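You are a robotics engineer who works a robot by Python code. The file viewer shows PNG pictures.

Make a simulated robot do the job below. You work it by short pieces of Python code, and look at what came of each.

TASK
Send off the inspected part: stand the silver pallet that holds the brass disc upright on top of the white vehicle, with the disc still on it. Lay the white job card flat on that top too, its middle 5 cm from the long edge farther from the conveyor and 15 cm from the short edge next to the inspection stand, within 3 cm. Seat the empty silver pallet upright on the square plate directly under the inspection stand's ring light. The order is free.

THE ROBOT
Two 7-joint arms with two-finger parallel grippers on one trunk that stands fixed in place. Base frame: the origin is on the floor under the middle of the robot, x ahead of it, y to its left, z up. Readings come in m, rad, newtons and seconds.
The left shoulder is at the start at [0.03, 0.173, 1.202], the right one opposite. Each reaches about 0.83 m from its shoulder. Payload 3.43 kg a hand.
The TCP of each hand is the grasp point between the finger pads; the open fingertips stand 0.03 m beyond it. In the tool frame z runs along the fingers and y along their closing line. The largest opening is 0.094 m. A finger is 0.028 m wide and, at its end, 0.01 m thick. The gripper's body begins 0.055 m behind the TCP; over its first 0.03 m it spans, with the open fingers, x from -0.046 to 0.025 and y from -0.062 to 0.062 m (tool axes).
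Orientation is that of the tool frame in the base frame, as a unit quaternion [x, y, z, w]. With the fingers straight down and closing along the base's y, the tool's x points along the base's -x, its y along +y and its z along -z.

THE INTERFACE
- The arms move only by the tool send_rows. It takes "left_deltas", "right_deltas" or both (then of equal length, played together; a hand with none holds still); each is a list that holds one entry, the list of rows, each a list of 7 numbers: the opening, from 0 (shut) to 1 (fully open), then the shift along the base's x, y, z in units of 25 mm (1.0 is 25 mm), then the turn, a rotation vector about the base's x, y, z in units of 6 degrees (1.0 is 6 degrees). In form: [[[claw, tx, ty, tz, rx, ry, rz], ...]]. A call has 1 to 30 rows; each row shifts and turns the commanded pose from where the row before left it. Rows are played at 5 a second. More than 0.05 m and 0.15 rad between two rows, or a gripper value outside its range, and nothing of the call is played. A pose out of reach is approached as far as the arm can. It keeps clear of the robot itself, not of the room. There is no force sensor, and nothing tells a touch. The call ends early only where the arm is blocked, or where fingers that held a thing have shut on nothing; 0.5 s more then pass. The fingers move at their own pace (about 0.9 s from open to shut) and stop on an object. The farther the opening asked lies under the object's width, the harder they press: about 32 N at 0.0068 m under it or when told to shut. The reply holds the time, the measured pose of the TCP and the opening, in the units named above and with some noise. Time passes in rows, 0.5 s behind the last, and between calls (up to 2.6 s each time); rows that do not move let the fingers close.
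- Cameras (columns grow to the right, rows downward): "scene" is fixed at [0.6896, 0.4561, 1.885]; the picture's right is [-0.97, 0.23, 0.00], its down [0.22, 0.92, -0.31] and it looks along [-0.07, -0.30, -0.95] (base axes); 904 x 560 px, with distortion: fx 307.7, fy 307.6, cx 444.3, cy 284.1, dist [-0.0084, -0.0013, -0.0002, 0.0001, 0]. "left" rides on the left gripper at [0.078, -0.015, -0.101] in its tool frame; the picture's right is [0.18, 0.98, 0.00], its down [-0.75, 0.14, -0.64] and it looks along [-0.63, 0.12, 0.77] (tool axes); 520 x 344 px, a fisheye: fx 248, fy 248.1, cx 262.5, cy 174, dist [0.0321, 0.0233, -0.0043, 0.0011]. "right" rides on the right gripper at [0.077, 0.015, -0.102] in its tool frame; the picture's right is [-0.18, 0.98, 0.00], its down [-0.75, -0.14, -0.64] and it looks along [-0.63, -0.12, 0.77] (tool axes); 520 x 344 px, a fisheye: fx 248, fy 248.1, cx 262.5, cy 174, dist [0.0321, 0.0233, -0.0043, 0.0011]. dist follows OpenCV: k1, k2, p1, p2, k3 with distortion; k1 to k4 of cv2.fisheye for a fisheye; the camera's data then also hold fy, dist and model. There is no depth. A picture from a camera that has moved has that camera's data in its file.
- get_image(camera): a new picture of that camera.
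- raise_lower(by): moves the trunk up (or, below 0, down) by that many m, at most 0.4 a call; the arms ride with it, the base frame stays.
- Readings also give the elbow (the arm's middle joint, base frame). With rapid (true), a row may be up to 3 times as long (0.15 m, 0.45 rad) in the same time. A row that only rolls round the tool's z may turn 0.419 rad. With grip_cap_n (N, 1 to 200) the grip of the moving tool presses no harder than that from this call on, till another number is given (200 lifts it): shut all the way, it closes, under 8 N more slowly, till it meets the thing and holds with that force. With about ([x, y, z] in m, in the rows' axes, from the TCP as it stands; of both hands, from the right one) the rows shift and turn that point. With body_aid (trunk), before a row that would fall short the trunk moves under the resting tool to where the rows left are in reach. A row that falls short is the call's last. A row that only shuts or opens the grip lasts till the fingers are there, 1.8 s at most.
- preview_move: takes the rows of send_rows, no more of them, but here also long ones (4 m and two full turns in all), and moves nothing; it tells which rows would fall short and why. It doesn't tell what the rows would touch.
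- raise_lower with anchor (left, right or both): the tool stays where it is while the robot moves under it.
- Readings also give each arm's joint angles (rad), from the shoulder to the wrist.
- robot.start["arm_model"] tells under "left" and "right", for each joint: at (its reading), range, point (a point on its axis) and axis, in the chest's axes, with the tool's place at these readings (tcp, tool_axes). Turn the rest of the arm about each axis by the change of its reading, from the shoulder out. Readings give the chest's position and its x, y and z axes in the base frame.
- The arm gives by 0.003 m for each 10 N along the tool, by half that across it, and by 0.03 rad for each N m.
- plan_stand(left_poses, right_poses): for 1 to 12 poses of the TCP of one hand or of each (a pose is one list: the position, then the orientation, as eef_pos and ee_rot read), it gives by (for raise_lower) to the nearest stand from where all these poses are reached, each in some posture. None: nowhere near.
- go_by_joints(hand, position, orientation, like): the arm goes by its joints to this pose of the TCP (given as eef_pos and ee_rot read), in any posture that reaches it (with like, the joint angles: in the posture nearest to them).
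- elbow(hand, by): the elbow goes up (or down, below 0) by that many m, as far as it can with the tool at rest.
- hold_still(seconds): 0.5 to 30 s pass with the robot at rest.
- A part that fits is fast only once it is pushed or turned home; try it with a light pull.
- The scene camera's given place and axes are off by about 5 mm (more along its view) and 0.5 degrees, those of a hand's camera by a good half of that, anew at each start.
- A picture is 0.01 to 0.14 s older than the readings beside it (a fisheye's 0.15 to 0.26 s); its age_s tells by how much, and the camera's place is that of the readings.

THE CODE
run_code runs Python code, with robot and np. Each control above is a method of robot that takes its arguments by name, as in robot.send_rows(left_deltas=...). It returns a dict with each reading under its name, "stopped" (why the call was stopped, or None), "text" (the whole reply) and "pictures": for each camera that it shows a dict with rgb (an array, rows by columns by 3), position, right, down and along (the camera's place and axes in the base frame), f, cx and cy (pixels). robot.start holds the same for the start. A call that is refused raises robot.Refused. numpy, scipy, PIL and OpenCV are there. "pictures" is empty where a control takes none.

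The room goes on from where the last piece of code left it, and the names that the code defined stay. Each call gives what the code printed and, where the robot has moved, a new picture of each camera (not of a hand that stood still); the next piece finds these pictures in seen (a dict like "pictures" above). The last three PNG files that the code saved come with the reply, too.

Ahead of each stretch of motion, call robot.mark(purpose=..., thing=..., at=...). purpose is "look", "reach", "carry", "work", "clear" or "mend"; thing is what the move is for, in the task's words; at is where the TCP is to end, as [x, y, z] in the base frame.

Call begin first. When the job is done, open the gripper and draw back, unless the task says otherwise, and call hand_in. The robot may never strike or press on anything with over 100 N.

Request:
begin()

```text
The code runs in /workdir/runs/start0.
clock: 0.0
left_eef_pos: [0.3717, 0.2649, 1.1295]
left_ee_rot: [0.0, 1.0, 0.0, 0.0]
left_opening: 0.0939
left_joint angles: [0.11, 0.164, -0.01, 2.073, -0.443, 0.911, 0.157]
left_elbow: [0.117, 0.2909, 1.4896]
right_eef_pos: [0.3373, -0.3814, 1.0834]
right_ee_rot: [0.0, 1.0, 0.0, 0.0]
right_opening: 0.0942
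right_joint angles: [0.431, 0.187, -0.07, 2.056, -0.426, 0.773, -0.209]
right_elbow: [0.1174, -0.3202, 1.4788]
trunk travel left (down, up): [-0.319, 0.091]
chest position: [0.0008, -0.0007, 1.2022]
chest axes: [[1.0, -0.0004, 0.0], [0.0004, 1.0, 0.0], [0.0, 0.0, 1.0]]
at 0 s; pictures: scene, right, left
```

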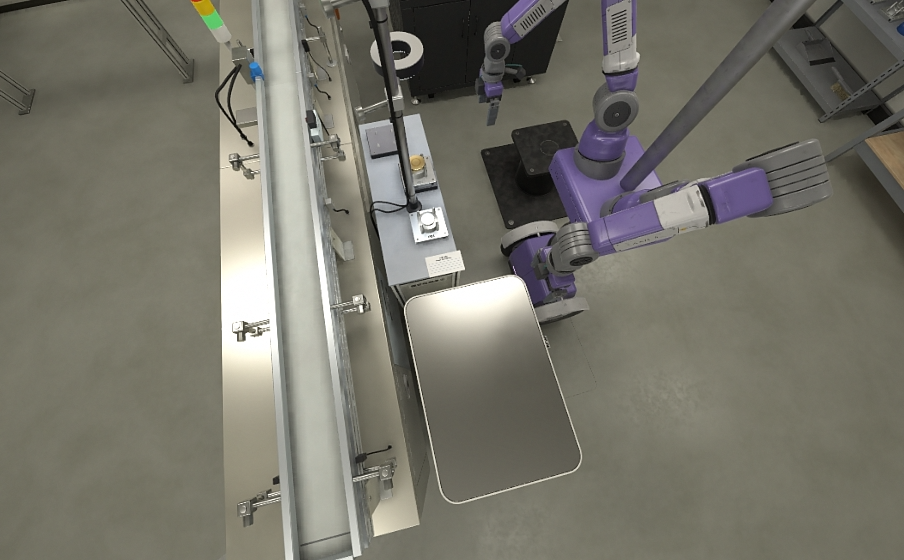

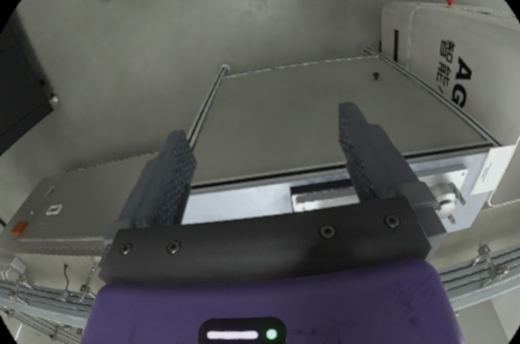

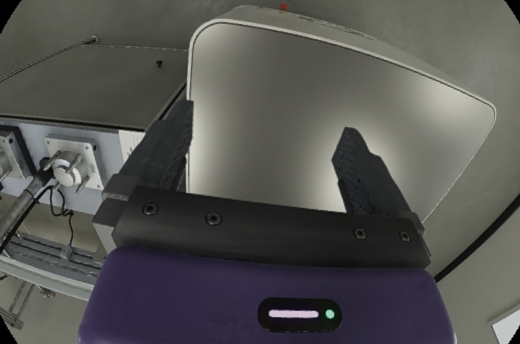

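```python
import cv2, json
from PIL import Image
S=robot.start
print(S.keys())
for k,v in S['pictures'].items():
    print(k,{a:(b if a!='rgb' else b.shape) for a,b in v.items()})
print(S['arm_model'])
sc=S['pictures']['scene']['rgb']
def crop(rgb,x0,y0,x1,y1,s,name):
    im=Image.fromarray(rgb[y0:y1,x0:x1]).resize(((x1-x0)*s,(y1-y0)*s),Image.BICUBIC); im.save(name)
crop(sc,340,100,490,300,6,'a.png')
crop(sc,320,0,520,140,6,'b.png')
crop(S['pictures']['left']['rgb'],0,80,200,260,6,'c.png')
```

```text
dict_keys(['stopped', 'text', 'clock', 'left_eef_pos', 'left_ee_rot', 'left_opening', 'left_joint angles', 'left_elbow', 'right_eef_pos', 'right_ee_rot', 'right_opening', 'right_joint angles', 'right_elbow', 'trunk travel left (down, up)', 'chest position', 'chest axes', 'pictures', 'arm_model'])
scene {'position': array([0.6896, 0.4561, 1.885 ]), 'right': array([-0.9735,  0.2287,  0.    ]), 'down': array([ 0.2172,  0.9245, -0.3132]), 'along': array([-0.0716, -0.3049, -0.9497]), 'f': 307.7, 'cx': 444.3, 'cy': 284.1, 'fy': 307.6, 'dist': array([-0.0084, -0.0013, -0.0002,  0.0001,  0.    ]), 'model': 'radial', 'age_s': 0.034, 'rgb': (560, 904, 3)}
right {'position': array([ 0.2599, -0.3673,  1.1857]), 'right': array([ 0.1841,  0.9829, -0.0015]), 'down': array([ 0.755 , -0.1405,  0.6405]), 'along': array([ 0.6293, -0.1191, -0.768 ]), 'f': 248.0, 'cx': 262.5, 'cy': 174.0, 'fy': 248.1, 'dist': array([ 0.0321,  0.0233, -0.0043,  0.0011]), 'model': 'fisheye', 'age_s': 0.234, 'rgb': (344, 520, 3)}
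left {'position': array([0.2916, 0.2507, 1.2299]), 'right': array([-1.837e-01,  9.830e-01, -5.000e-04]), 'down': array([0.7539, 0.1412, 0.6416]), 'along': array([ 0.6309,  0.1175, -0.767 ]), 'f': 248.0, 'cx': 262.5, 'cy': 174.0, 'fy': 248.1, 'dist': array([ 0.0321,  0.0233, -0.0043,  0.0011]), 'model': 'fisheye', 'age_s': 0.177, 'rgb': (344, 520, 3)}
{'left': {'at': [0.10926, 0.16458, -0.00977, 2.07345, -0.44366, 0.91019, 0.15691], 'range': [[-2.25147, 2.25147], [-1.46608, 2.05949], [-2.56563, 2.56563], [0.03491, 2.56563], [-2.86234, 2.86234], [-2.00713, 2.00713], [-3.00197, 3.00197]], 'point': [[0.03, 0.1192, -0.1485], [0.03, 0.1734, 0.0], [0.0458, 0.2078, 0.089], [0.1173, 0.2898, 0.2899], [0.2134, 0.29, 0.2568], [0.3712, 0.265, 0.1326], [0.3712, 0.265, 0.0626]], 'axis': [[0.0, 0.3429, 0.9394], [-0.109, 0.9338, -0.3409], [-0.1629, -0.355, -0.9206], [-0.1186, 0.9333, -0.339], [-0.7799, 0.1237, 0.6136], [0.1567, 0.9876, 0.0], [0.0, 0.0, 1.0]], 'slides': [False, False, False, False, False, False, False], 'tcp': [0.3712, 0.265, -0.0724], 'tool_axes': [[-1.0, 0.0004, 0.0], [0.0004, 1.0, 0.0], [0.0, 0.0, -1.0]]}, 'right': {'at': [0.43075, 0.18745, -0.07051, 2.056, -0.42621, 0.77266, -0.20996], 'range': [[-2.25147, 2.25147], [-1.46608, 2.05949], [-2.56563, 2.56563], [0.03491, 2.56563], [-2.86234, 2.86234], [-2.00713, 2.00713], [-3.00197, 3.00197]], 'point': [[0.03, -0.1192, -0.1485], [0.03, -0.1734, 0.0], [0.0464, -0.2131, 0.0867], [0.1152, -0.3191, 0.277], [0.1998, -0.3522, 0.2314], [0.3379, -0.3816, 0.0865], [0.3379, -0.3816, 0.0165]], 'axis': [[0.0, 0.3429, -0.9394], [0.4175, 0.8536, 0.3116], [0.1694, -0.41, 0.8962], [0.4793, 0.8288, 0.2886], [0.6828, -0.1455, -0.716], [0.2085, 0.978, 0.0], [0.0, 0.0, -1.0]], 'slides': [False, False, False, False, False, False, False], 'tcp':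 [0.3379, -0.3816, -0.1185], 'tool_axes': [[-1.0, 0.0, 0.0], [0.0, 1.0, 0.0], [0.0, 0.0, -1.0]]}}
at 0 s; pictures: a.png, b.png, c.png
```

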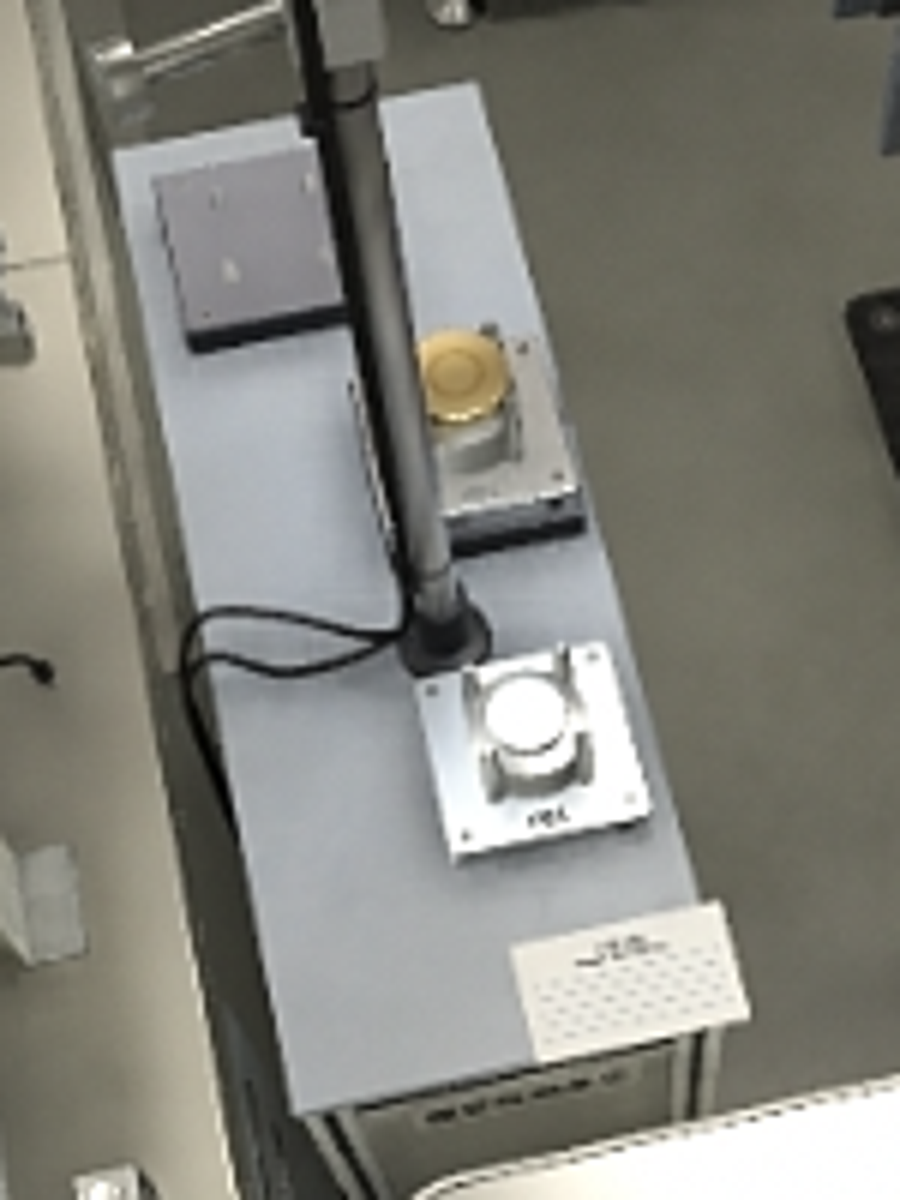

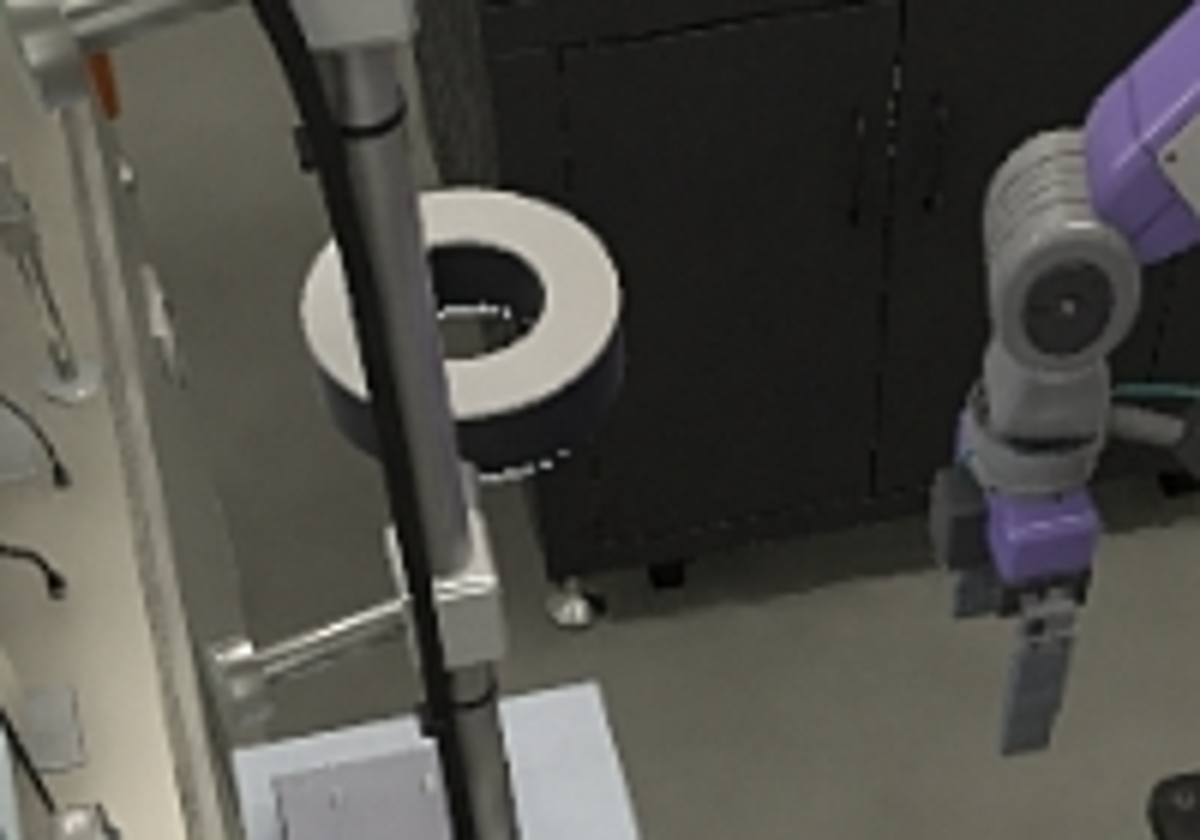

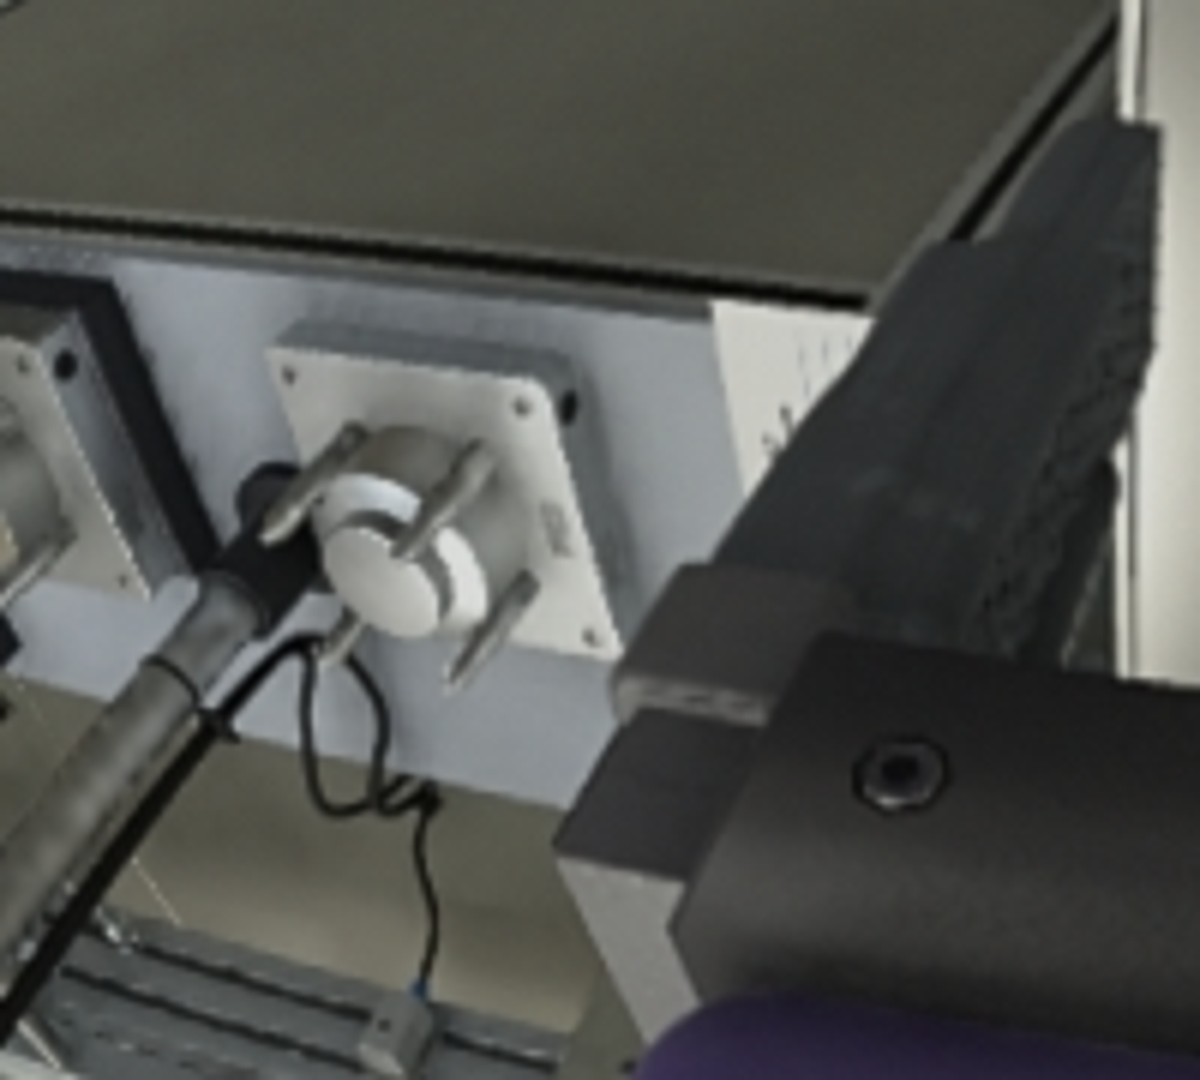

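```python
from scipy.spatial.transform import Rotation as Rot
def Kmat(p): return np.array([[p['f'],0,p['cx']],[0,p.get('fy',p['f']),p['cy']],[0,0,1.]])
def Rc(p): return np.stack([p['right'],p['down'],p['along']],1)
def ray(p,u,v):
    pt=np.array([[[u,v]]],float)
    if p['model']=='fisheye': n=cv2.fisheye.undistortPoints(pt,Kmat(p),np.array(p['dist']))[0,0]
    else: n=cv2.undistortPoints(pt,Kmat(p),np.array(p['dist']))[0,0]
    d=Rc(p)@np.array([n[0],n[1],1]); return np.array(p['position']),d/np.linalg.norm(d)
def proj(p,X):
    X=np.atleast_2d(np.array(X,float)); c=(X-p['position'])@Rc(p)
    if p['model']=='fisheye':
        r=np.hypot(c[:,0],c[:,1]); th=np.arctan2(r,c[:,2]); k=p['dist']
        td=th*(1+k[0]*th**2+k[1]*th**4+k[2]*th**6+k[3]*th**8); s=td/np.maximum(r,1e-9)
        return np.stack([p['f']*c[:,0]*s+p['cx'],p['fy']*c[:,1]*s+p['cy']],1)
    return cv2.projectPoints(c,np.zeros(3),np.zeros(3),Kmat(p),np.array(p['dist']))[0][:,0]
def onz(p,u,v,z):
    o,d=ray(p,u,v); return o+d*(z-o[2])/d[2]
def tri(*obs):
    A=np.zeros((3,3));b=np.zeros(3);R=[]
    for p,u,v in obs:
        o,d=ray(p,u,v);M=np.eye(3)-np.outer(d,d);A+=M;b+=M@o;R.append((o,M))
    X=np.linalg.solve(A,b); return X.round(4),[round(float(np.linalg.norm(M@(X-o))),4) for o,M in R]
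def cp(x0,y0,s,u,v): return (x0+(u+.5)/s-.5,y0+(v+.5)/s-.5)
P0=S['pictures'];SC=P0['scene'];L0=P0['left'];R0=P0['right']
crop(R0['rgb'],270,120,520,260,5,'a.png')
crop(L0['rgb'],170,0,520,240,4,'b.png')
crop(SC['rgb'],390,260,600,520,5,'c.png')
a=lambda u,v:cp(340,100,6,u,v); c=lambda u,v:cp(0,80,6,u,v)
print('empty pallet corners')
print(tri((SC,*a(612,640)),(L0,*c(268,348))))
print(tri((SC,*a(651,815)),(L0,*c(537,378))))
print(tri((SC,*a(452,855)),(L0,*c(622,660))))
print('holes')
print(tri((SC,*a(593,657)),(L0,*c(290,375))))
print(tri((SC,*a(630,798)),(L0,*c(522,405))))
print(tri((SC,*a(465,835)),(L0,*c(591,636))))
print('boss top',tri((SC,*a(523,712)),(L0,*c(383,582))))
print('card',tri((SC,*a(721,902)),(L0,*c(712,302))))
```

```text
empty pallet corners
(array([ 0.558 , -0.1555,  0.8899]), [0.0065, 0.0065])
(array([ 0.5598, -0.0385,  0.8849]), [0.0034, 0.0034])
(array([ 0.6817, -0.0366,  0.888 ]), [0.0049, 0.0049])
holes
(array([ 0.5708, -0.1502,  0.8869]), [0.0047, 0.0047])
(array([ 0.5705, -0.0492,  0.8864]), [0.0057, 0.0057])
(array([ 0.6717, -0.0475,  0.8881]), [0.0051, 0.0051])
boss top (array([ 0.6235, -0.1001,  0.9248]), [0.0048, 0.0048])
card (array([0.5312, 0.024 , 0.8735]), [0.0055, 0.0055])
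at 0 s; pictures: a.png, b.png, c.png
```

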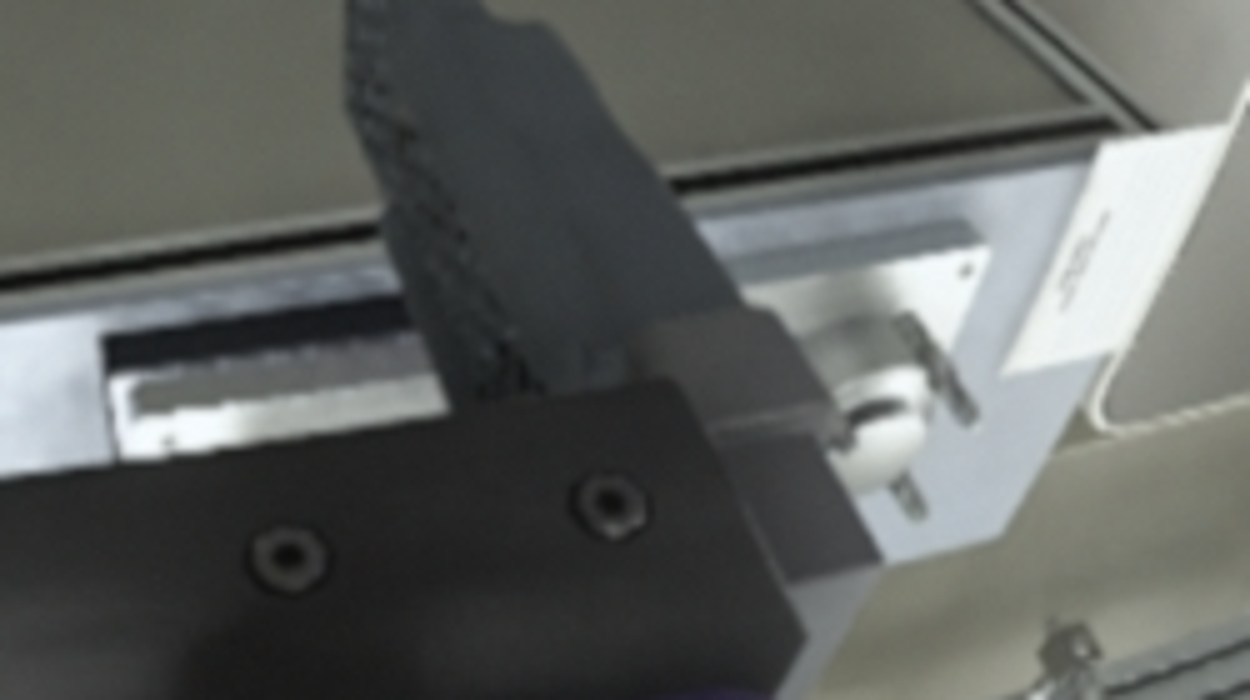

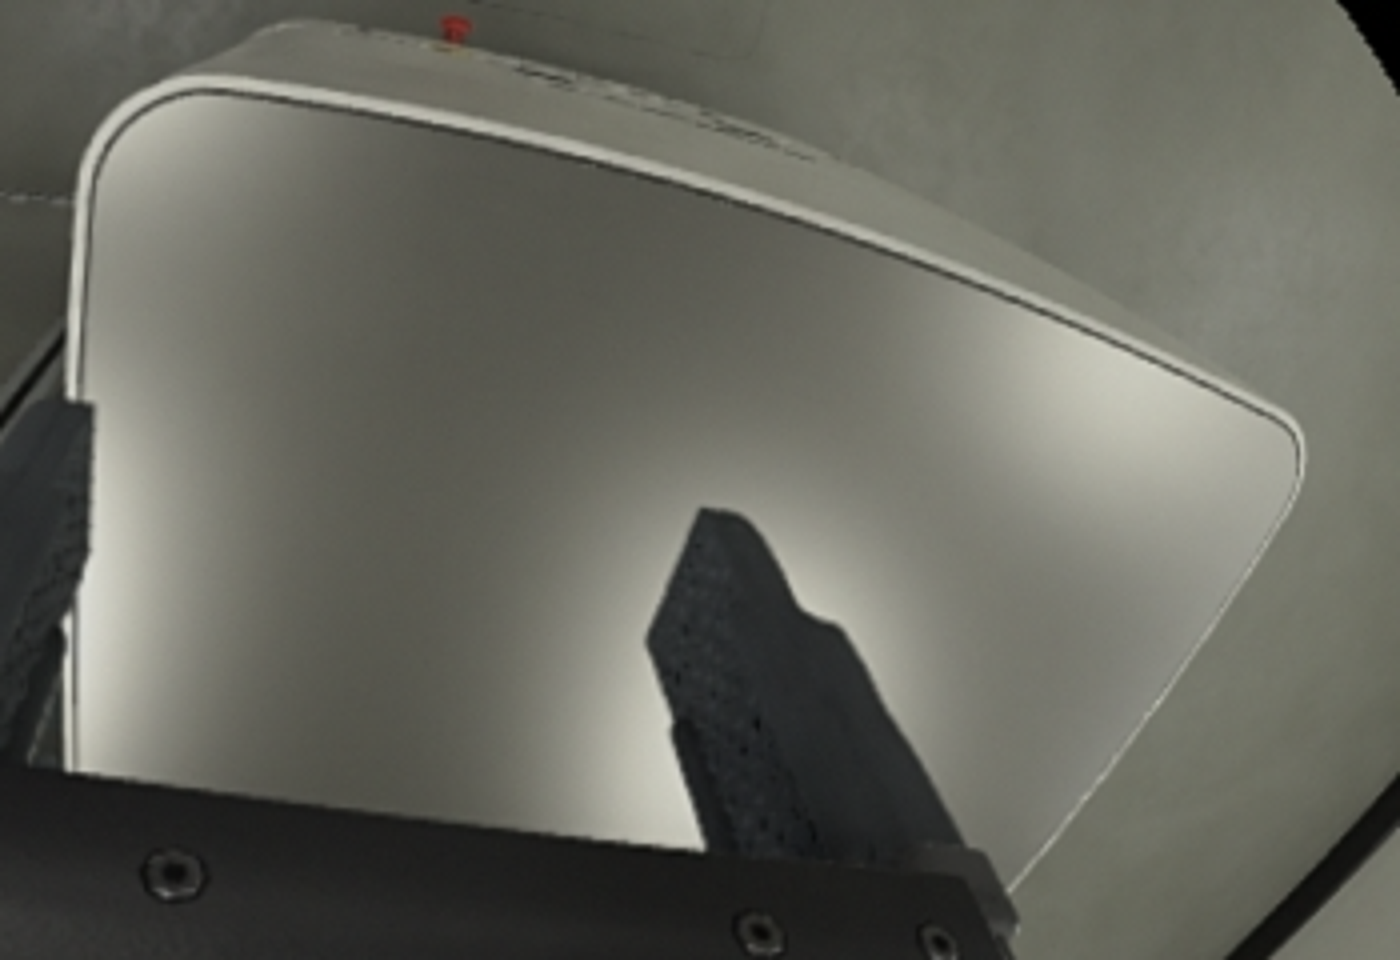

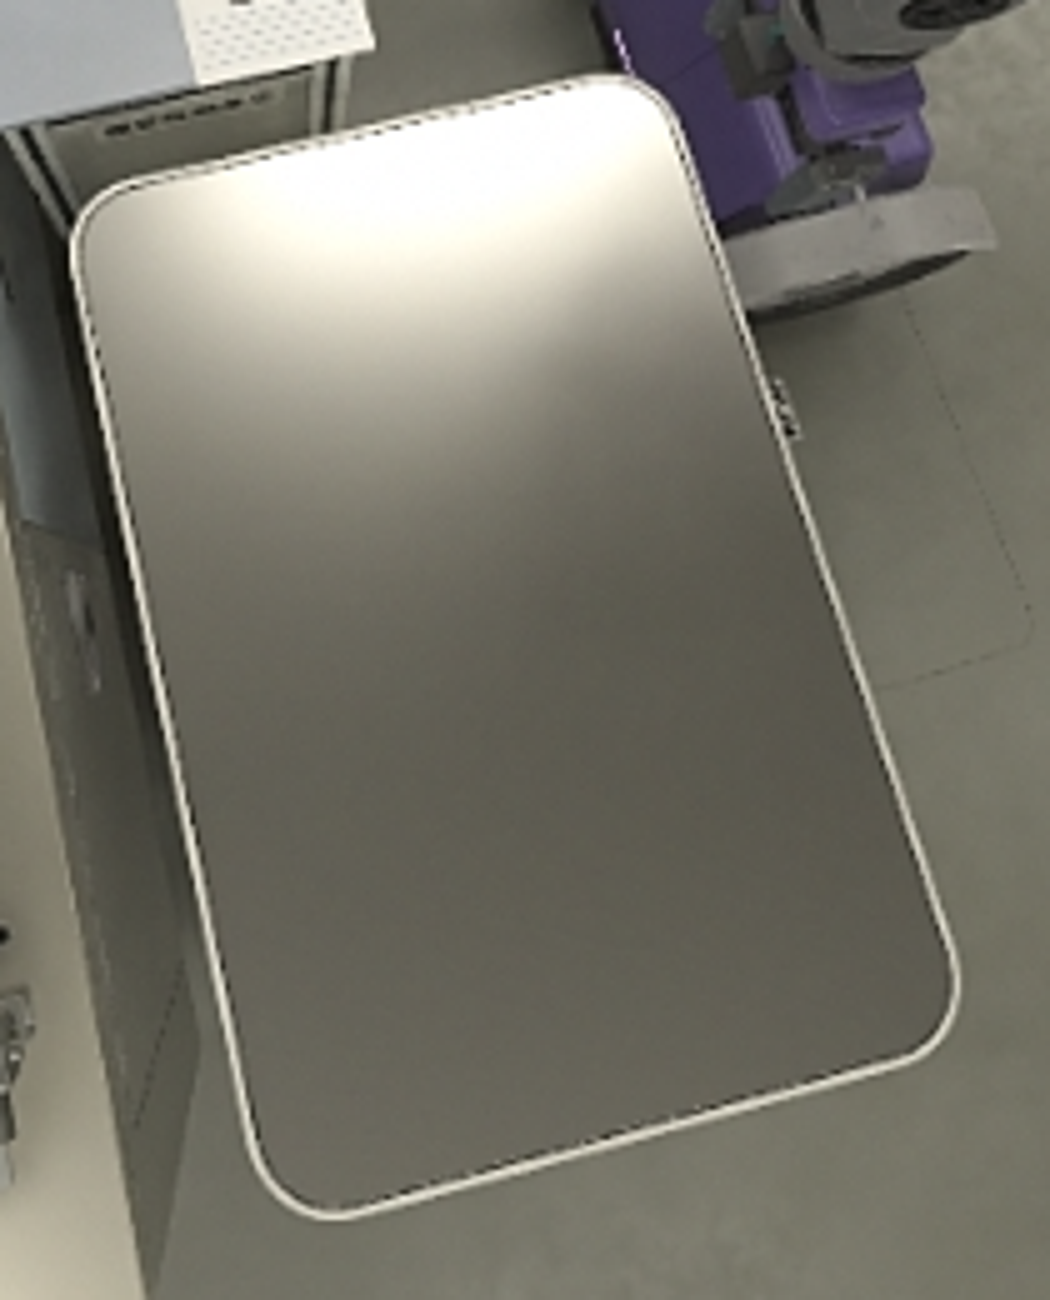

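```python
def avg(cam,n=6):
    ps=[robot.get_image(camera=cam)['pictures'][cam] for i in range(n)]
    p=dict(ps[0]); p['rgb']=np.mean([q['rgb'].astype(float) for q in ps],0).round().astype(np.uint8)
    for k in ['position','right','down','along']: p[k]=np.mean([q[k] for q in ps],0)
    return p
r_=robot.get_image(camera='scene'); print(r_['text'])
r=lambda u,v:cp(270,120,5,u,v)
pts={'card':[(SC,*a(721,902)),(L0,*c(712,302)),(R0,*r(1100,143))],
'corner':[(SC,*a(651,815)),(L0,*c(537,378)),(R0,*r(990,247))],
'hole':[(SC,*a(630,798)),(L0,*c(522,405)),(R0,*r(965,270))]}
for k,o in pts.items():
    print(k,'LR',tri(o[1],o[2]),'SR',tri(o[0],o[2]),'SL',tri(o[0],o[1]))
print('cardfar',tri((SC,*a(510,945)),(R0,*r(1001,376))))
print('standcorner',tri((SC,*a(290,1112)),(R0,*r(1003,535))))
```

```text
taken
card LR (array([0.5305, 0.0309, 0.8748]), [0.0005, 0.0005]) SR (array([0.5286, 0.0227, 0.8807]), [0.0027, 0.0027]) SL (array([0.5312, 0.024 , 0.8735]), [0.0055, 0.0055])
corner LR (array([ 0.5571, -0.0302,  0.8914]), [0.002, 0.002]) SR (array([ 0.558 , -0.035 ,  0.8959]), [0.0026, 0.0026]) SL (array([ 0.5598, -0.0385,  0.8849]), [0.0034, 0.0034])
hole LR (array([ 0.5677, -0.0387,  0.8915]), [0.0014, 0.0014]) SR (array([ 0.5668, -0.0466,  0.8982]), [0.004, 0.004]) SL (array([ 0.5705, -0.0492,  0.8864]), [0.0057, 0.0057])
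cardfar (array([0.6557, 0.023 , 0.8818]), [0.0041, 0.0041])
standcorner (array([0.7993, 0.0954, 0.8785]), [0.0054, 0.0054])
at 0 s; pictures: none, as the robot has not moved
```

```python
SC=avg('scene');L0=avg('left');R0=avg('right')
for n,(u,v) in dict(st_near_lo=(477,82),st_far_lo=(113,152),st_far_hi=(290,1112),st_near_mid=(698,903),post=(445,632),card1=(721,902),card2=(510,945),card3=(537,1062),card4=(749,1017)).items():
    print(n,onz(SC,*a(u,v),0.874).round(3))
for n,(u,v) in dict(pl1=(585,515),pl2=(455,542),o1=(152,177),o2=(188,333)).items():
    print(n,onz(SC,*a(u,v),0.89).round(3))
for n,(u,v) in dict(h1=(522,348),h2=(558,476),c1=(540,333),c2=(580,490)).items():
    print(n,onz(SC,*a(u,v),0.91).round(3))
print('disc',onz(SC,*a(460,373),0.955))
print(tri((SC,*a(558,476)),(L0,*c(22,363))))
print(tri((SC,*a(580,490)),(L0,*c(33,345))))
print(tri((SC,*a(522,348)),(R0,*r(168,442))))
b=lambda u,v:cp(320,0,6,u,v)
o,d=ray(SC,*b(461,302))
for y in (-.28,-.3,-.32): print('ring',o+d*(y-o[1])/d[1])
crop(SC['rgb'],385,135,455,255,10,'a.png')
crop(L0['rgb'],0,110,130,220,9,'b.png')
crop(SC['rgb'],300,0,440,130,8,'c.png')
```

```text
st_near_lo [ 0.543 -0.637  0.874]
st_far_lo [ 0.803 -0.634  0.874]
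st_far_hi [0.804 0.09  0.874]
st_near_mid [0.543 0.016 0.874]
post [ 0.654 -0.202  0.874]
card1 [0.53  0.018 0.874]
card2 [0.659 0.017 0.874]
card3 [0.659 0.092 0.874]
card4 [0.532 0.094 0.874]
pl1 [ 0.551 -0.255  0.89 ]
pl2 [ 0.635 -0.254  0.89 ]
o1 [ 0.778 -0.589  0.89 ]
o2 [ 0.774 -0.454  0.89 ]
h1 [ 0.565 -0.374  0.91 ]
h2 [ 0.564 -0.273  0.91 ]
c1 [ 0.551 -0.383  0.91 ]
c2 [ 0.553 -0.26   0.91 ]
disc [ 0.61156552 -0.32620075  0.955     ]
(array([ 0.5656, -0.271 ,  0.9075]), [0.0037, 0.0037])
(array([ 0.5549, -0.256 ,  0.9096]), [0.0038, 0.0038])
(array([ 0.5643, -0.3606,  0.9197]), [0.0045, 0.0045])
ring [ 0.62958943 -0.28        1.38639247]
ring [ 0.62795893 -0.3         1.37284519]
ring [ 0.62632843 -0.32        1.35929791]
at 0 s; pictures: a.png, b.png, c.png
```

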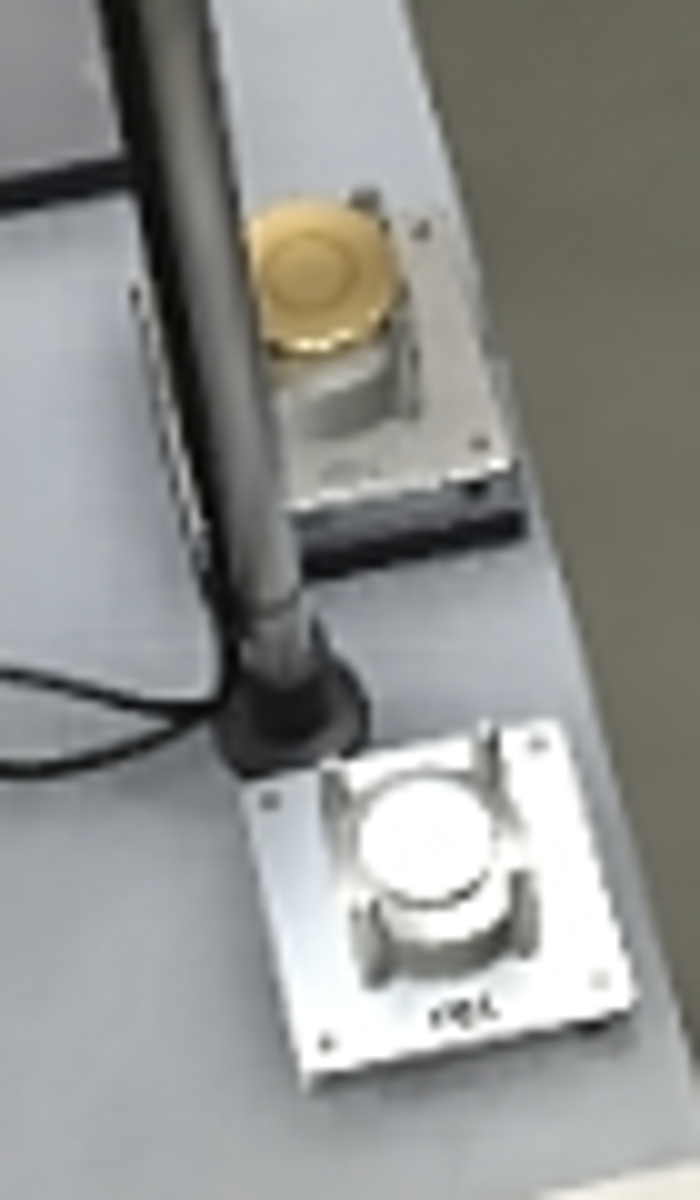

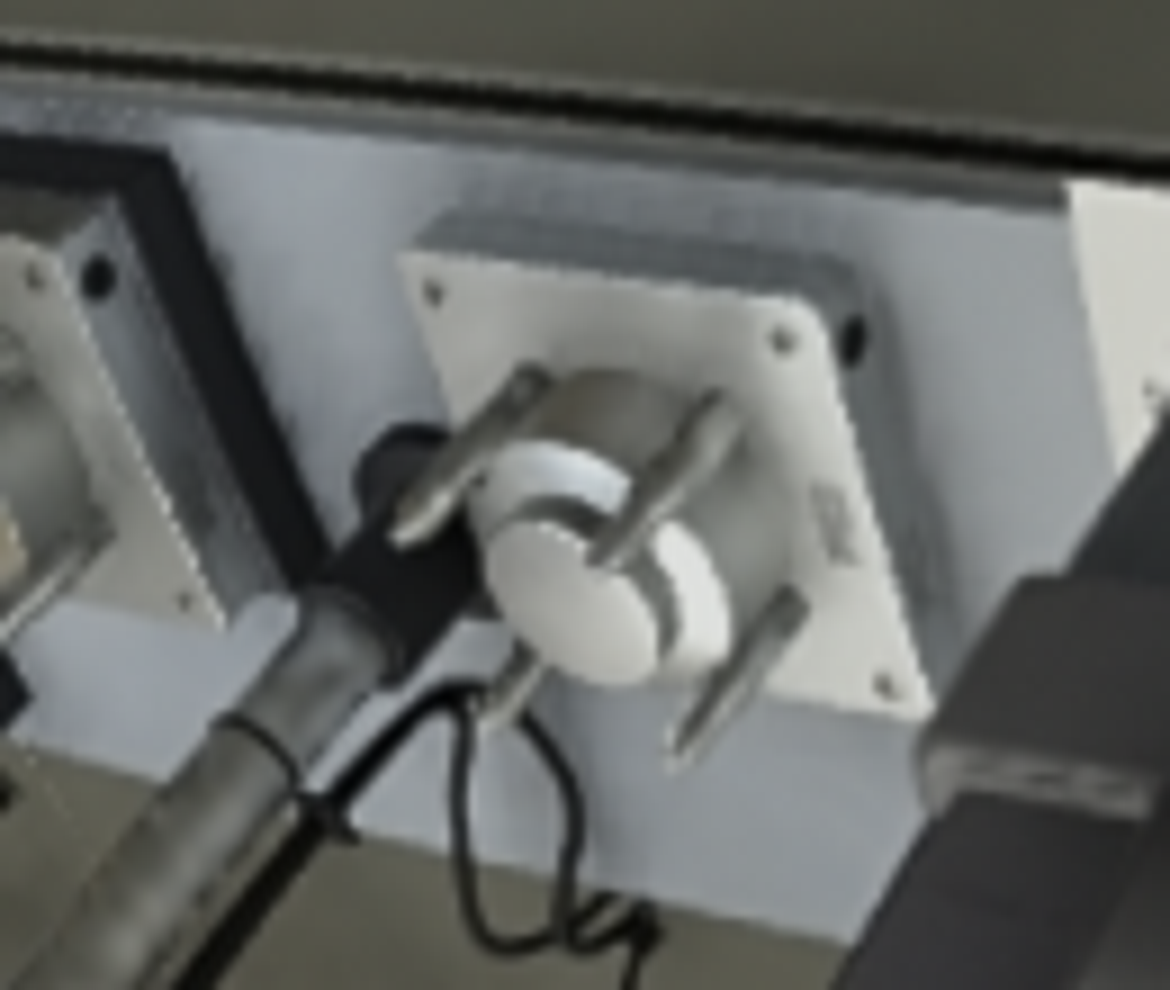

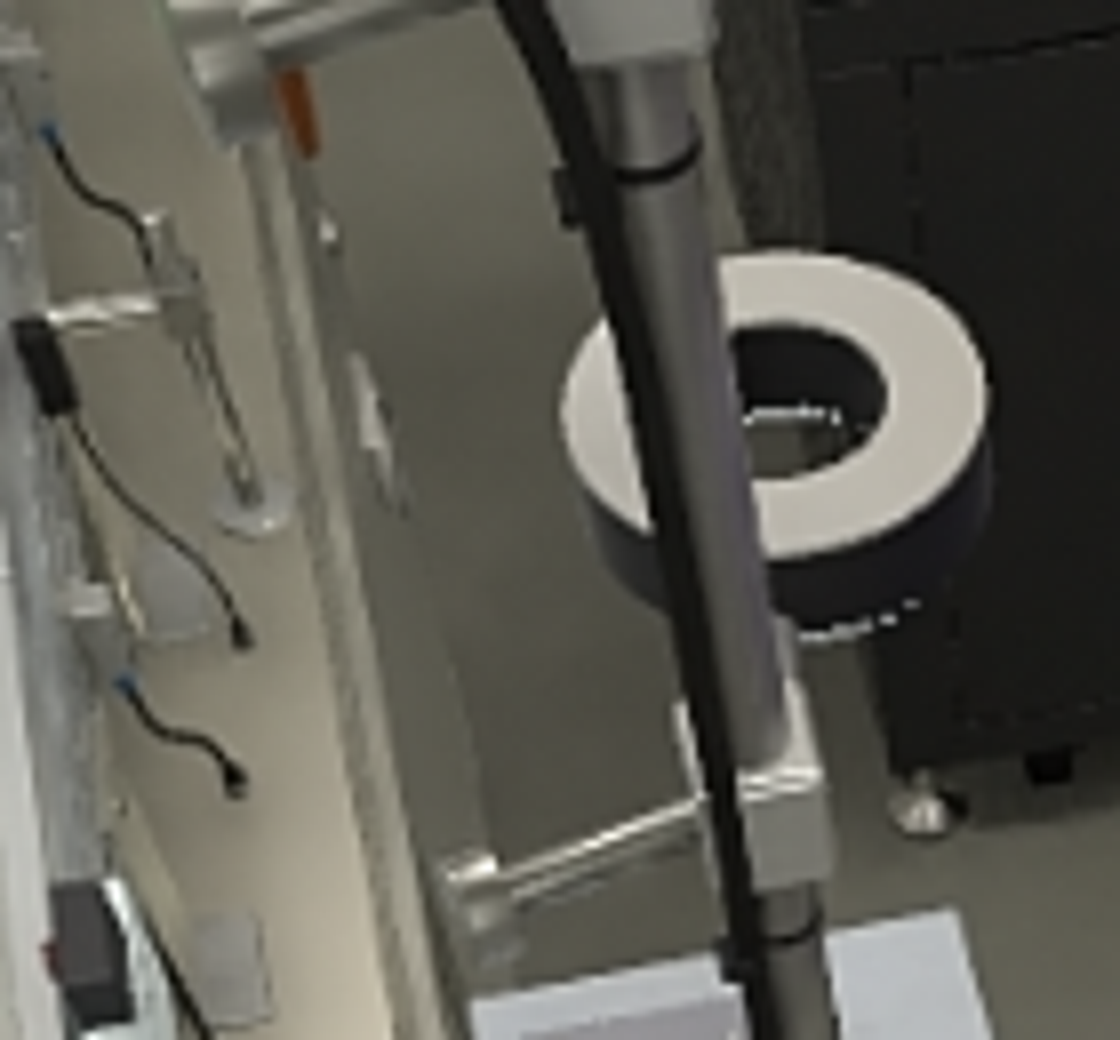

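```python
def ortho(p,x0,x1,y0,y1,z,res,name=None,grid=0.05):
    # picture: up=+x, left=+y
    xs=np.arange(x1,x0,-res);ys=np.arange(y1,y0,-res)
    X,Y=np.meshgrid(xs,ys,indexing='ij')
    uv=proj(p,np.stack([X.ravel(),Y.ravel(),np.full(X.size,z)],1)).reshape(*X.shape,2).astype(np.float32)
    im=cv2.remap(p['rgb'],uv[...,0],uv[...,1],cv2.INTER_CUBIC).copy()
    if grid:
        ov=im.copy()
        for x in np.arange(np.ceil(x0/grid)*grid,x1,grid):
            i=int(round((x1-x)/res)); cv2.line(ov,(0,i),(im.shape[1],i),(255,0,0),1); cv2.putText(im,'%.2f'%x,(0,i-2),0,0.4,(255,255,0),1);cv2.putText(ov,'%.2f'%x,(0,i-2),0,0.4,(255,255,0),1)
        for y in np.arange(np.ceil(y0/grid)*grid,y1,grid):
            j=int(round((y1-y)/res)); cv2.line(ov,(j,0),(j,im.shape[0]),(255,0,0),1); cv2.putText(im,'%.2f'%y,(j+2,12),0,0.4,(255,255,0),1);cv2.putText(ov,'%.2f'%y,(j+2,12),0,0.4,(255,255,0),1)
        im=cv2.addWeighted(im,0.7,ov,0.3,0)
    if name: Image.fromarray(im).save(name)
    return im
bb=lambda u,v:cp(170,0,4,u,v); cc=lambda u,v:cp(390,260,5,u,v)
for z in (0.78,0.82,0.86,0.9):
    print(z)
    print(' L near',[onz(L0,*bb(u,v),z)[:2].round(3) for u,v in [(300,85),(600,148),(900,247),(1200,375)]])
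    print(' S near',[onz(SC,*cc(u,v),z)[:2].round(3) for u,v in [(700,180),(810,500),(945,920)]])
    print(' L short',[onz(L0,*bb(u,v),z)[:2].round(3) for u,v in [(73,230),(66,390),(62,750)]])
    print(' S short',[onz(SC,*cc(u,v),z)[:2].round(3) for u,v in [(560,77),(350,124),(130,174)]])
    print(' L short2',[onz(L0,*bb(u,v),z)[:2].round(3) for u,v in [(1280,530),(1150,715),(1020,885)]])
    print(' S short2',[onz(SC,*cc(u,v),z)[:2].round(3) for u,v in [(900,1069),(600,1152),(370,1215)]])
    print(' S far',[onz(SC,*cc(u,v),z)[:2].round(3) for u,v in [(72,280),(155,700),(240,1130)]])
    print(' R short',[onz(R0,*r(u,v),z)[:2].round(3) for u,v in [(1240,100),(1170,245),(1100,385)]])
```

```text
0.78
 L near [array([0.336, 0.228]), array([0.336, 0.36 ]), array([0.339, 0.517]), array([0.339, 0.741])]
 S near [array([0.306, 0.218]), array([0.304, 0.459]), array([0.307, 0.731])]
 L short [array([0.414, 0.135]), array([0.496, 0.136]), array([0.741, 0.133])]
 S short [array([0.385, 0.116]), array([0.55 , 0.116]), array([0.72 , 0.116])]
 L short2 [array([0.407, 0.889]), array([0.573, 0.886]), array([0.763, 0.892])]
 S short2 [array([0.365, 0.805]), array([0.563, 0.804]), array([0.71 , 0.804])]
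 S far [array([0.778, 0.186]), array([0.778, 0.482]), array([0.778, 0.741])]
 R short [array([0.599, 0.258]), array([0.699, 0.254]), array([0.814, 0.256])]
0.82
 L near [array([0.332, 0.23 ]), array([0.332, 0.35 ]), array([0.334, 0.493]), array([0.334, 0.697])]
 S near [array([0.32 , 0.227]), array([0.318, 0.458]), array([0.321, 0.721])]
 L short [array([0.403, 0.146]), array([0.477, 0.146]), array([0.701, 0.144])]
 S short [array([0.396, 0.128]), array([0.555, 0.128]), array([0.719, 0.129])]
 L short2 [array([0.397, 0.832]), array([0.548, 0.829]), array([0.721, 0.835])]
 S short2 [array([0.377, 0.792]), array([0.568, 0.792]), array([0.71 , 0.792])]
 S far [array([0.774, 0.196]), array([0.775, 0.481]), array([0.775, 0.731])]
 R short [array([0.566, 0.196]), array([0.656, 0.193]), array([0.76 , 0.194])]
0.86
 L near [array([0.328, 0.232]), array([0.328, 0.341]), array([0.33 , 0.469]), array([0.33 , 0.653])]
 S near [array([0.334, 0.236]), array([0.332, 0.458]), array([0.335, 0.711])]
 L short [array([0.393, 0.156]), array([0.459, 0.156]), array([0.661, 0.154])]
 S short [array([0.407, 0.14 ]), array([0.56, 0.14]), array([0.718, 0.141])]
 L short2 [array([0.386, 0.775]), array([0.523, 0.773]), array([0.679, 0.778])]
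 S short2 [array([0.389, 0.779]), array([0.572, 0.779]), array([0.709, 0.779])]
 S far [array([0.771, 0.205]), array([0.771, 0.48 ]), array([0.772, 0.721])]
 R short [array([0.532, 0.135]), array([0.612, 0.131]), array([0.705, 0.133])]
0.9
 L near [array([0.324, 0.234]), array([0.324, 0.331]), array([0.326, 0.446]), array([0.326, 0.61 ])]
 S near [array([0.348, 0.244]), array([0.346, 0.458]), array([0.349, 0.701])]
 L short [array([0.382, 0.166]), array([0.441, 0.166]), array([0.621, 0.165])]
 S short [array([0.418, 0.153]), array([0.565, 0.153]), array([0.717, 0.153])]
 L short2 [array([0.376, 0.718]), array([0.498, 0.717]), array([0.637, 0.721])]
 S short2 [array([0.4  , 0.767]), array([0.577, 0.767]), array([0.708, 0.766])]
 S far [array([0.768, 0.215]), array([0.768, 0.479]), array([0.769, 0.71 ])]
 R short [array([0.499, 0.073]), array([0.569, 0.07 ]), array([0.65 , 0.072])]
at 0 s; pictures: none, as the robot has not moved
```

```python
l9=lambda u,v:cp(0,110,9,u,v); s10=lambda u,v:cp(385,135,10,u,v)
zt=0.8925
H=[onz(L0,*l9(*q),zt) for q in [(433,292),(783,340),(884,685)]];print(np.round(H,4))
C=(H[0]+H[2])/2;print(C)
print('corners',np.round([onz(L0,*l9(*q),zt)-C for q in [(400,250),(808,298),(938,722)]],4))
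for base,tip in [((535,380),(397,537)),((722,408),(597,562)),((790,605),(673,765))]:
    B=onz(L0,*l9(*base),zt); o,d=ray(L0,*l9(*tip)); t=((B-o)[:2]@d[:2])/(d[:2]@d[:2]); print((B-C).round(4),(o+t*d-C).round(4))
o,d=ray(L0,*l9(572,602)); t=((C-o)[:2]@d[:2])/(d[:2]@d[:2]); print('top',(o+t*d-C).round(4))
B=onz(L0,*l9(400,250),zt);o,d=ray(L0,*l9(452,208)); t=((B-o)[:2]@d[:2])/(d[:2]@d[:2]); print('bottom',(o+t*d-C).round(4))
def circ(c,r,z,n=48): 
    t=np.linspace(0,2*np.pi,n); return np.stack([c[0]+r*np.cos(t),c[1]+r*np.sin(t),np.full(n,z)],1)
def overlay(p,lines,x0,y0,x1,y1,s,name):
    im=np.array(Image.fromarray(p['rgb'][y0:y1,x0:x1]).resize(((x1-x0)*s,(y1-y0)*s),Image.BICUBIC))
    for l in lines:
        l=np.array(l,float)
        if len(l)<10: l=np.concatenate([np.linspace(l[i],l[i+1],12) for i in range(len(l)-1)])
        uv=(proj(p,l)-[x0,y0]+.5)*s-.5
        cv2.polylines(im,[np.round(uv*16).astype(np.int32)],False,(255,0,0),1,cv2.LINE_AA,4)
    Image.fromarray(im).save(name)
overlay(L0,[circ(C,.03,zt),circ(C,.03,zt+.03),circ(C,.022,zt+.03),circ(C,.022,zt+.038)],0,110,130,220,9,'a.png')
ortho(SC,.54,.70,-.40,-.24,.955,.0002,'b.png',0.01)
ortho(SC,.54,.70,-.18,-.02,.93,.0002,'c.png',0.01)
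```

```text
[[ 0.5662 -0.1382  0.8925]
 [ 0.5658 -0.0372  0.8925]
 [ 0.6661 -0.0383  0.8925]]
[ 0.61614768 -0.08824177  0.8925    ]
corners [[-0.0605 -0.056   0.    ]
 [-0.0623  0.0608  0.    ]
 [ 0.0595  0.0626  0.    ]]
[-0.0287 -0.0266  0.    ] [-0.028  -0.026   0.0553]
[-0.029   0.0281  0.    ] [-0.0285  0.0286  0.0523]
[0.0284 0.0293 0.    ] [0.0279 0.0288 0.0544]
top [0.0002 0.0002 0.0379]
bottom [-0.0597 -0.0555 -0.0189]
at 0 s; pictures: a.png, b.png, c.png
```

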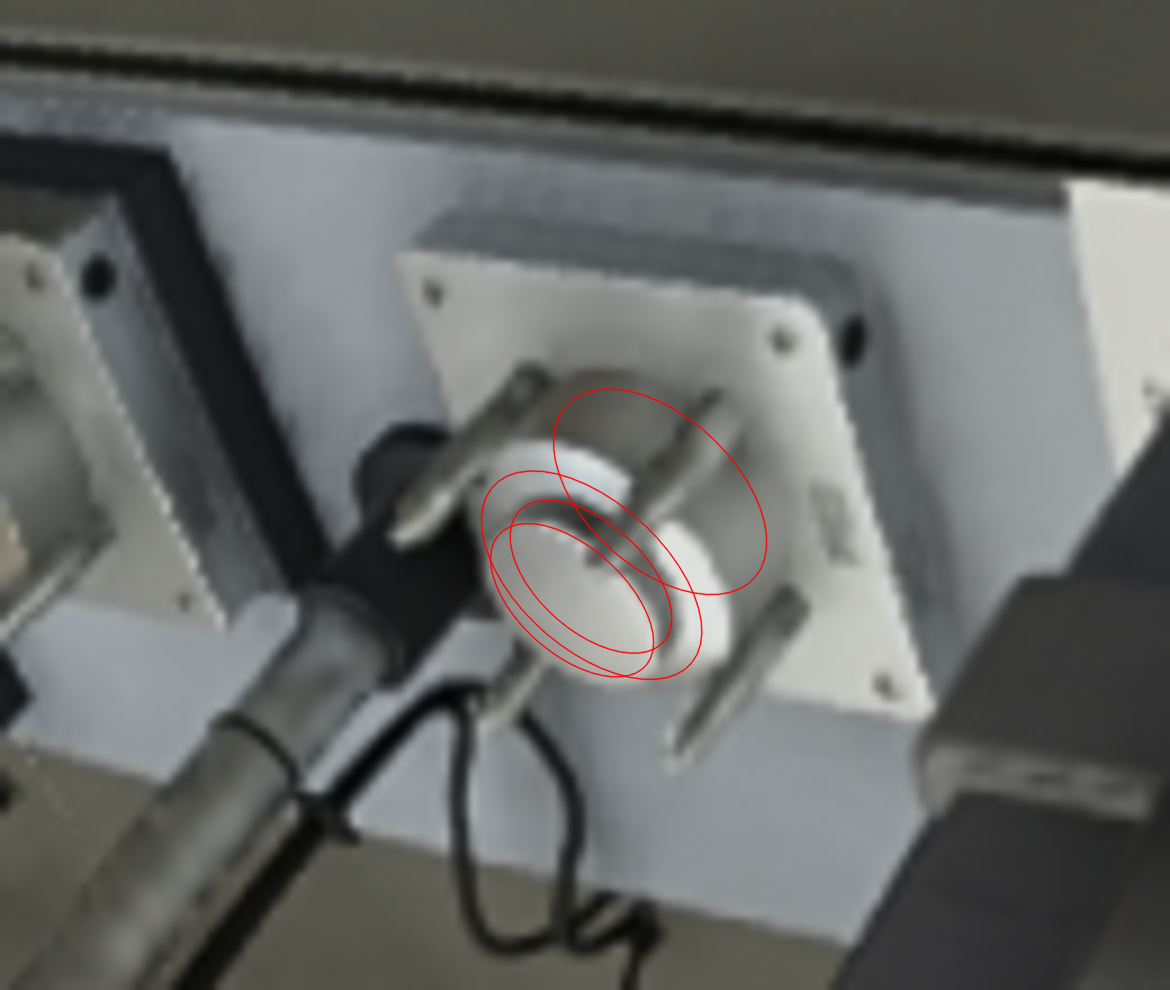

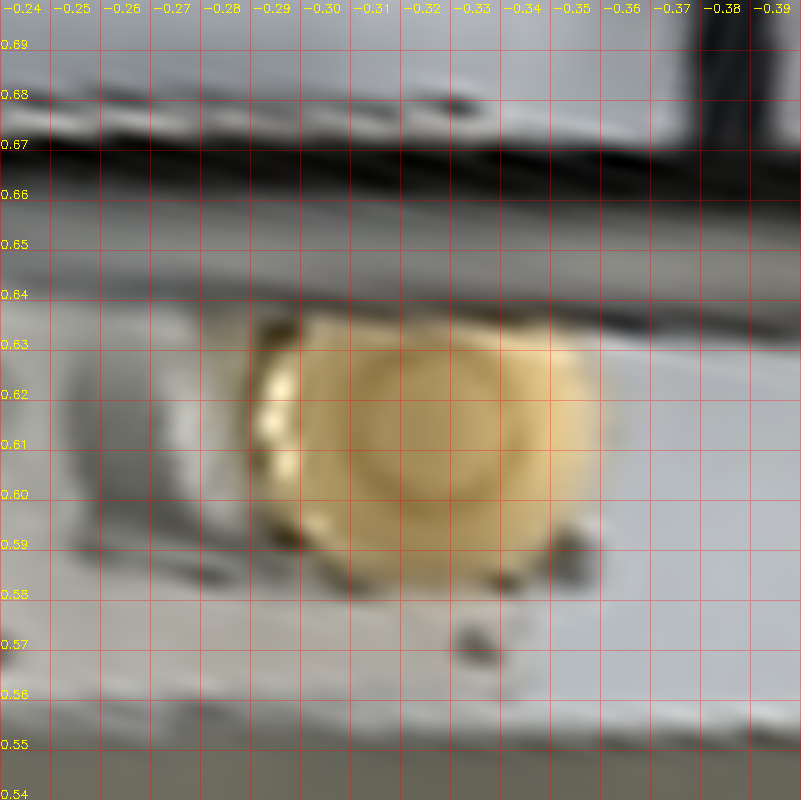

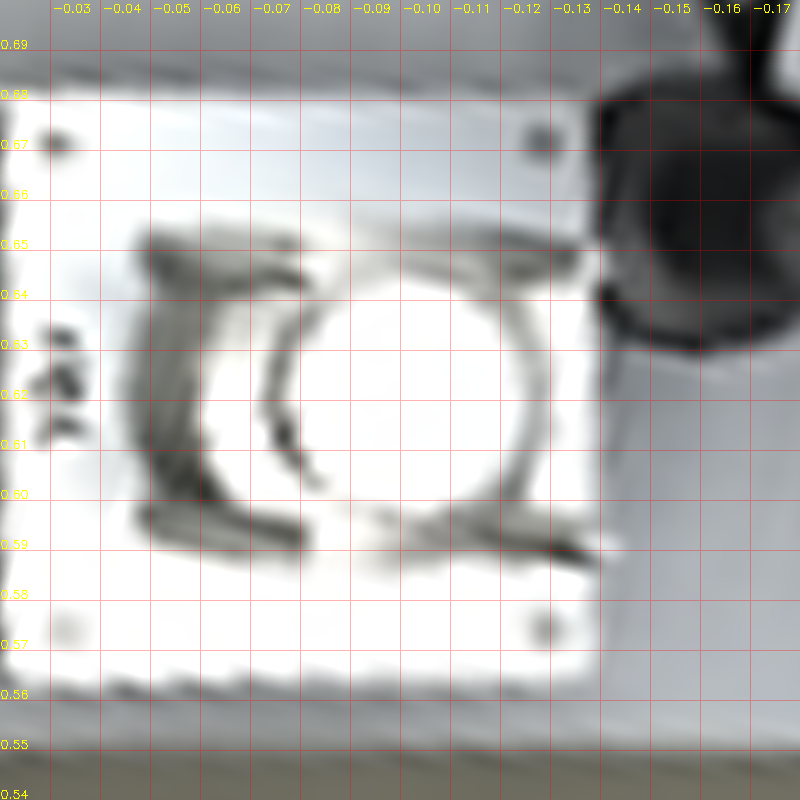

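```python
ims=[ortho(p,.50,.68,-.02,.14,.8745,.0004,None,0.02) for p in (SC,L0,R0)]
Image.fromarray(np.concatenate(ims,1)).save('a.png')
crop(SC['rgb'],460,10,560,135,8,'b.png')
crop(SC['rgb'],490,120,680,330,5,'c.png')
Rcard=Rot.from_matrix(np.array([[0,-1,0],[0,0,-1],[1,0,0]],float).T)
Rdown=Rot.from_quat([0,1,0,0])
def Rt(tilt,yaw=0): return Rot.from_euler('z',yaw,degrees=True)*Rot.from_euler('y',-tilt,degrees=True)*Rdown
print(Rt(30).as_matrix())
def pose(p,R): return [float(x) for x in list(p)+list(R.as_quat())]
print(robot.plan_stand(left_poses=[pose([.511,.065,.875],Rcard),pose([.45,.065,.875],Rcard),pose([.297,.30,.85],Rcard),pose([.25,.30,.85],Rcard),pose([.4,.2,.95],Rcard)])['text'])
for t in (0,20,30,40):
    print(t,robot.plan_stand(right_poses=[pose([.615,-.31,.94],Rt(t)),pose([.615,-.09,.92],Rt(t)),pose([.54,.25,.9],Rt(t))])['text'])
```

```text
[[-0.8660254  0.         0.5      ]
 [ 0.         1.         0.       ]
 [-0.5        0.        -0.8660254]]
by: 0.0
0 by: None
20 by: None
30 by: None
40 by: None
at 0 s; pictures: scene, a.png, b.png, c.png
```

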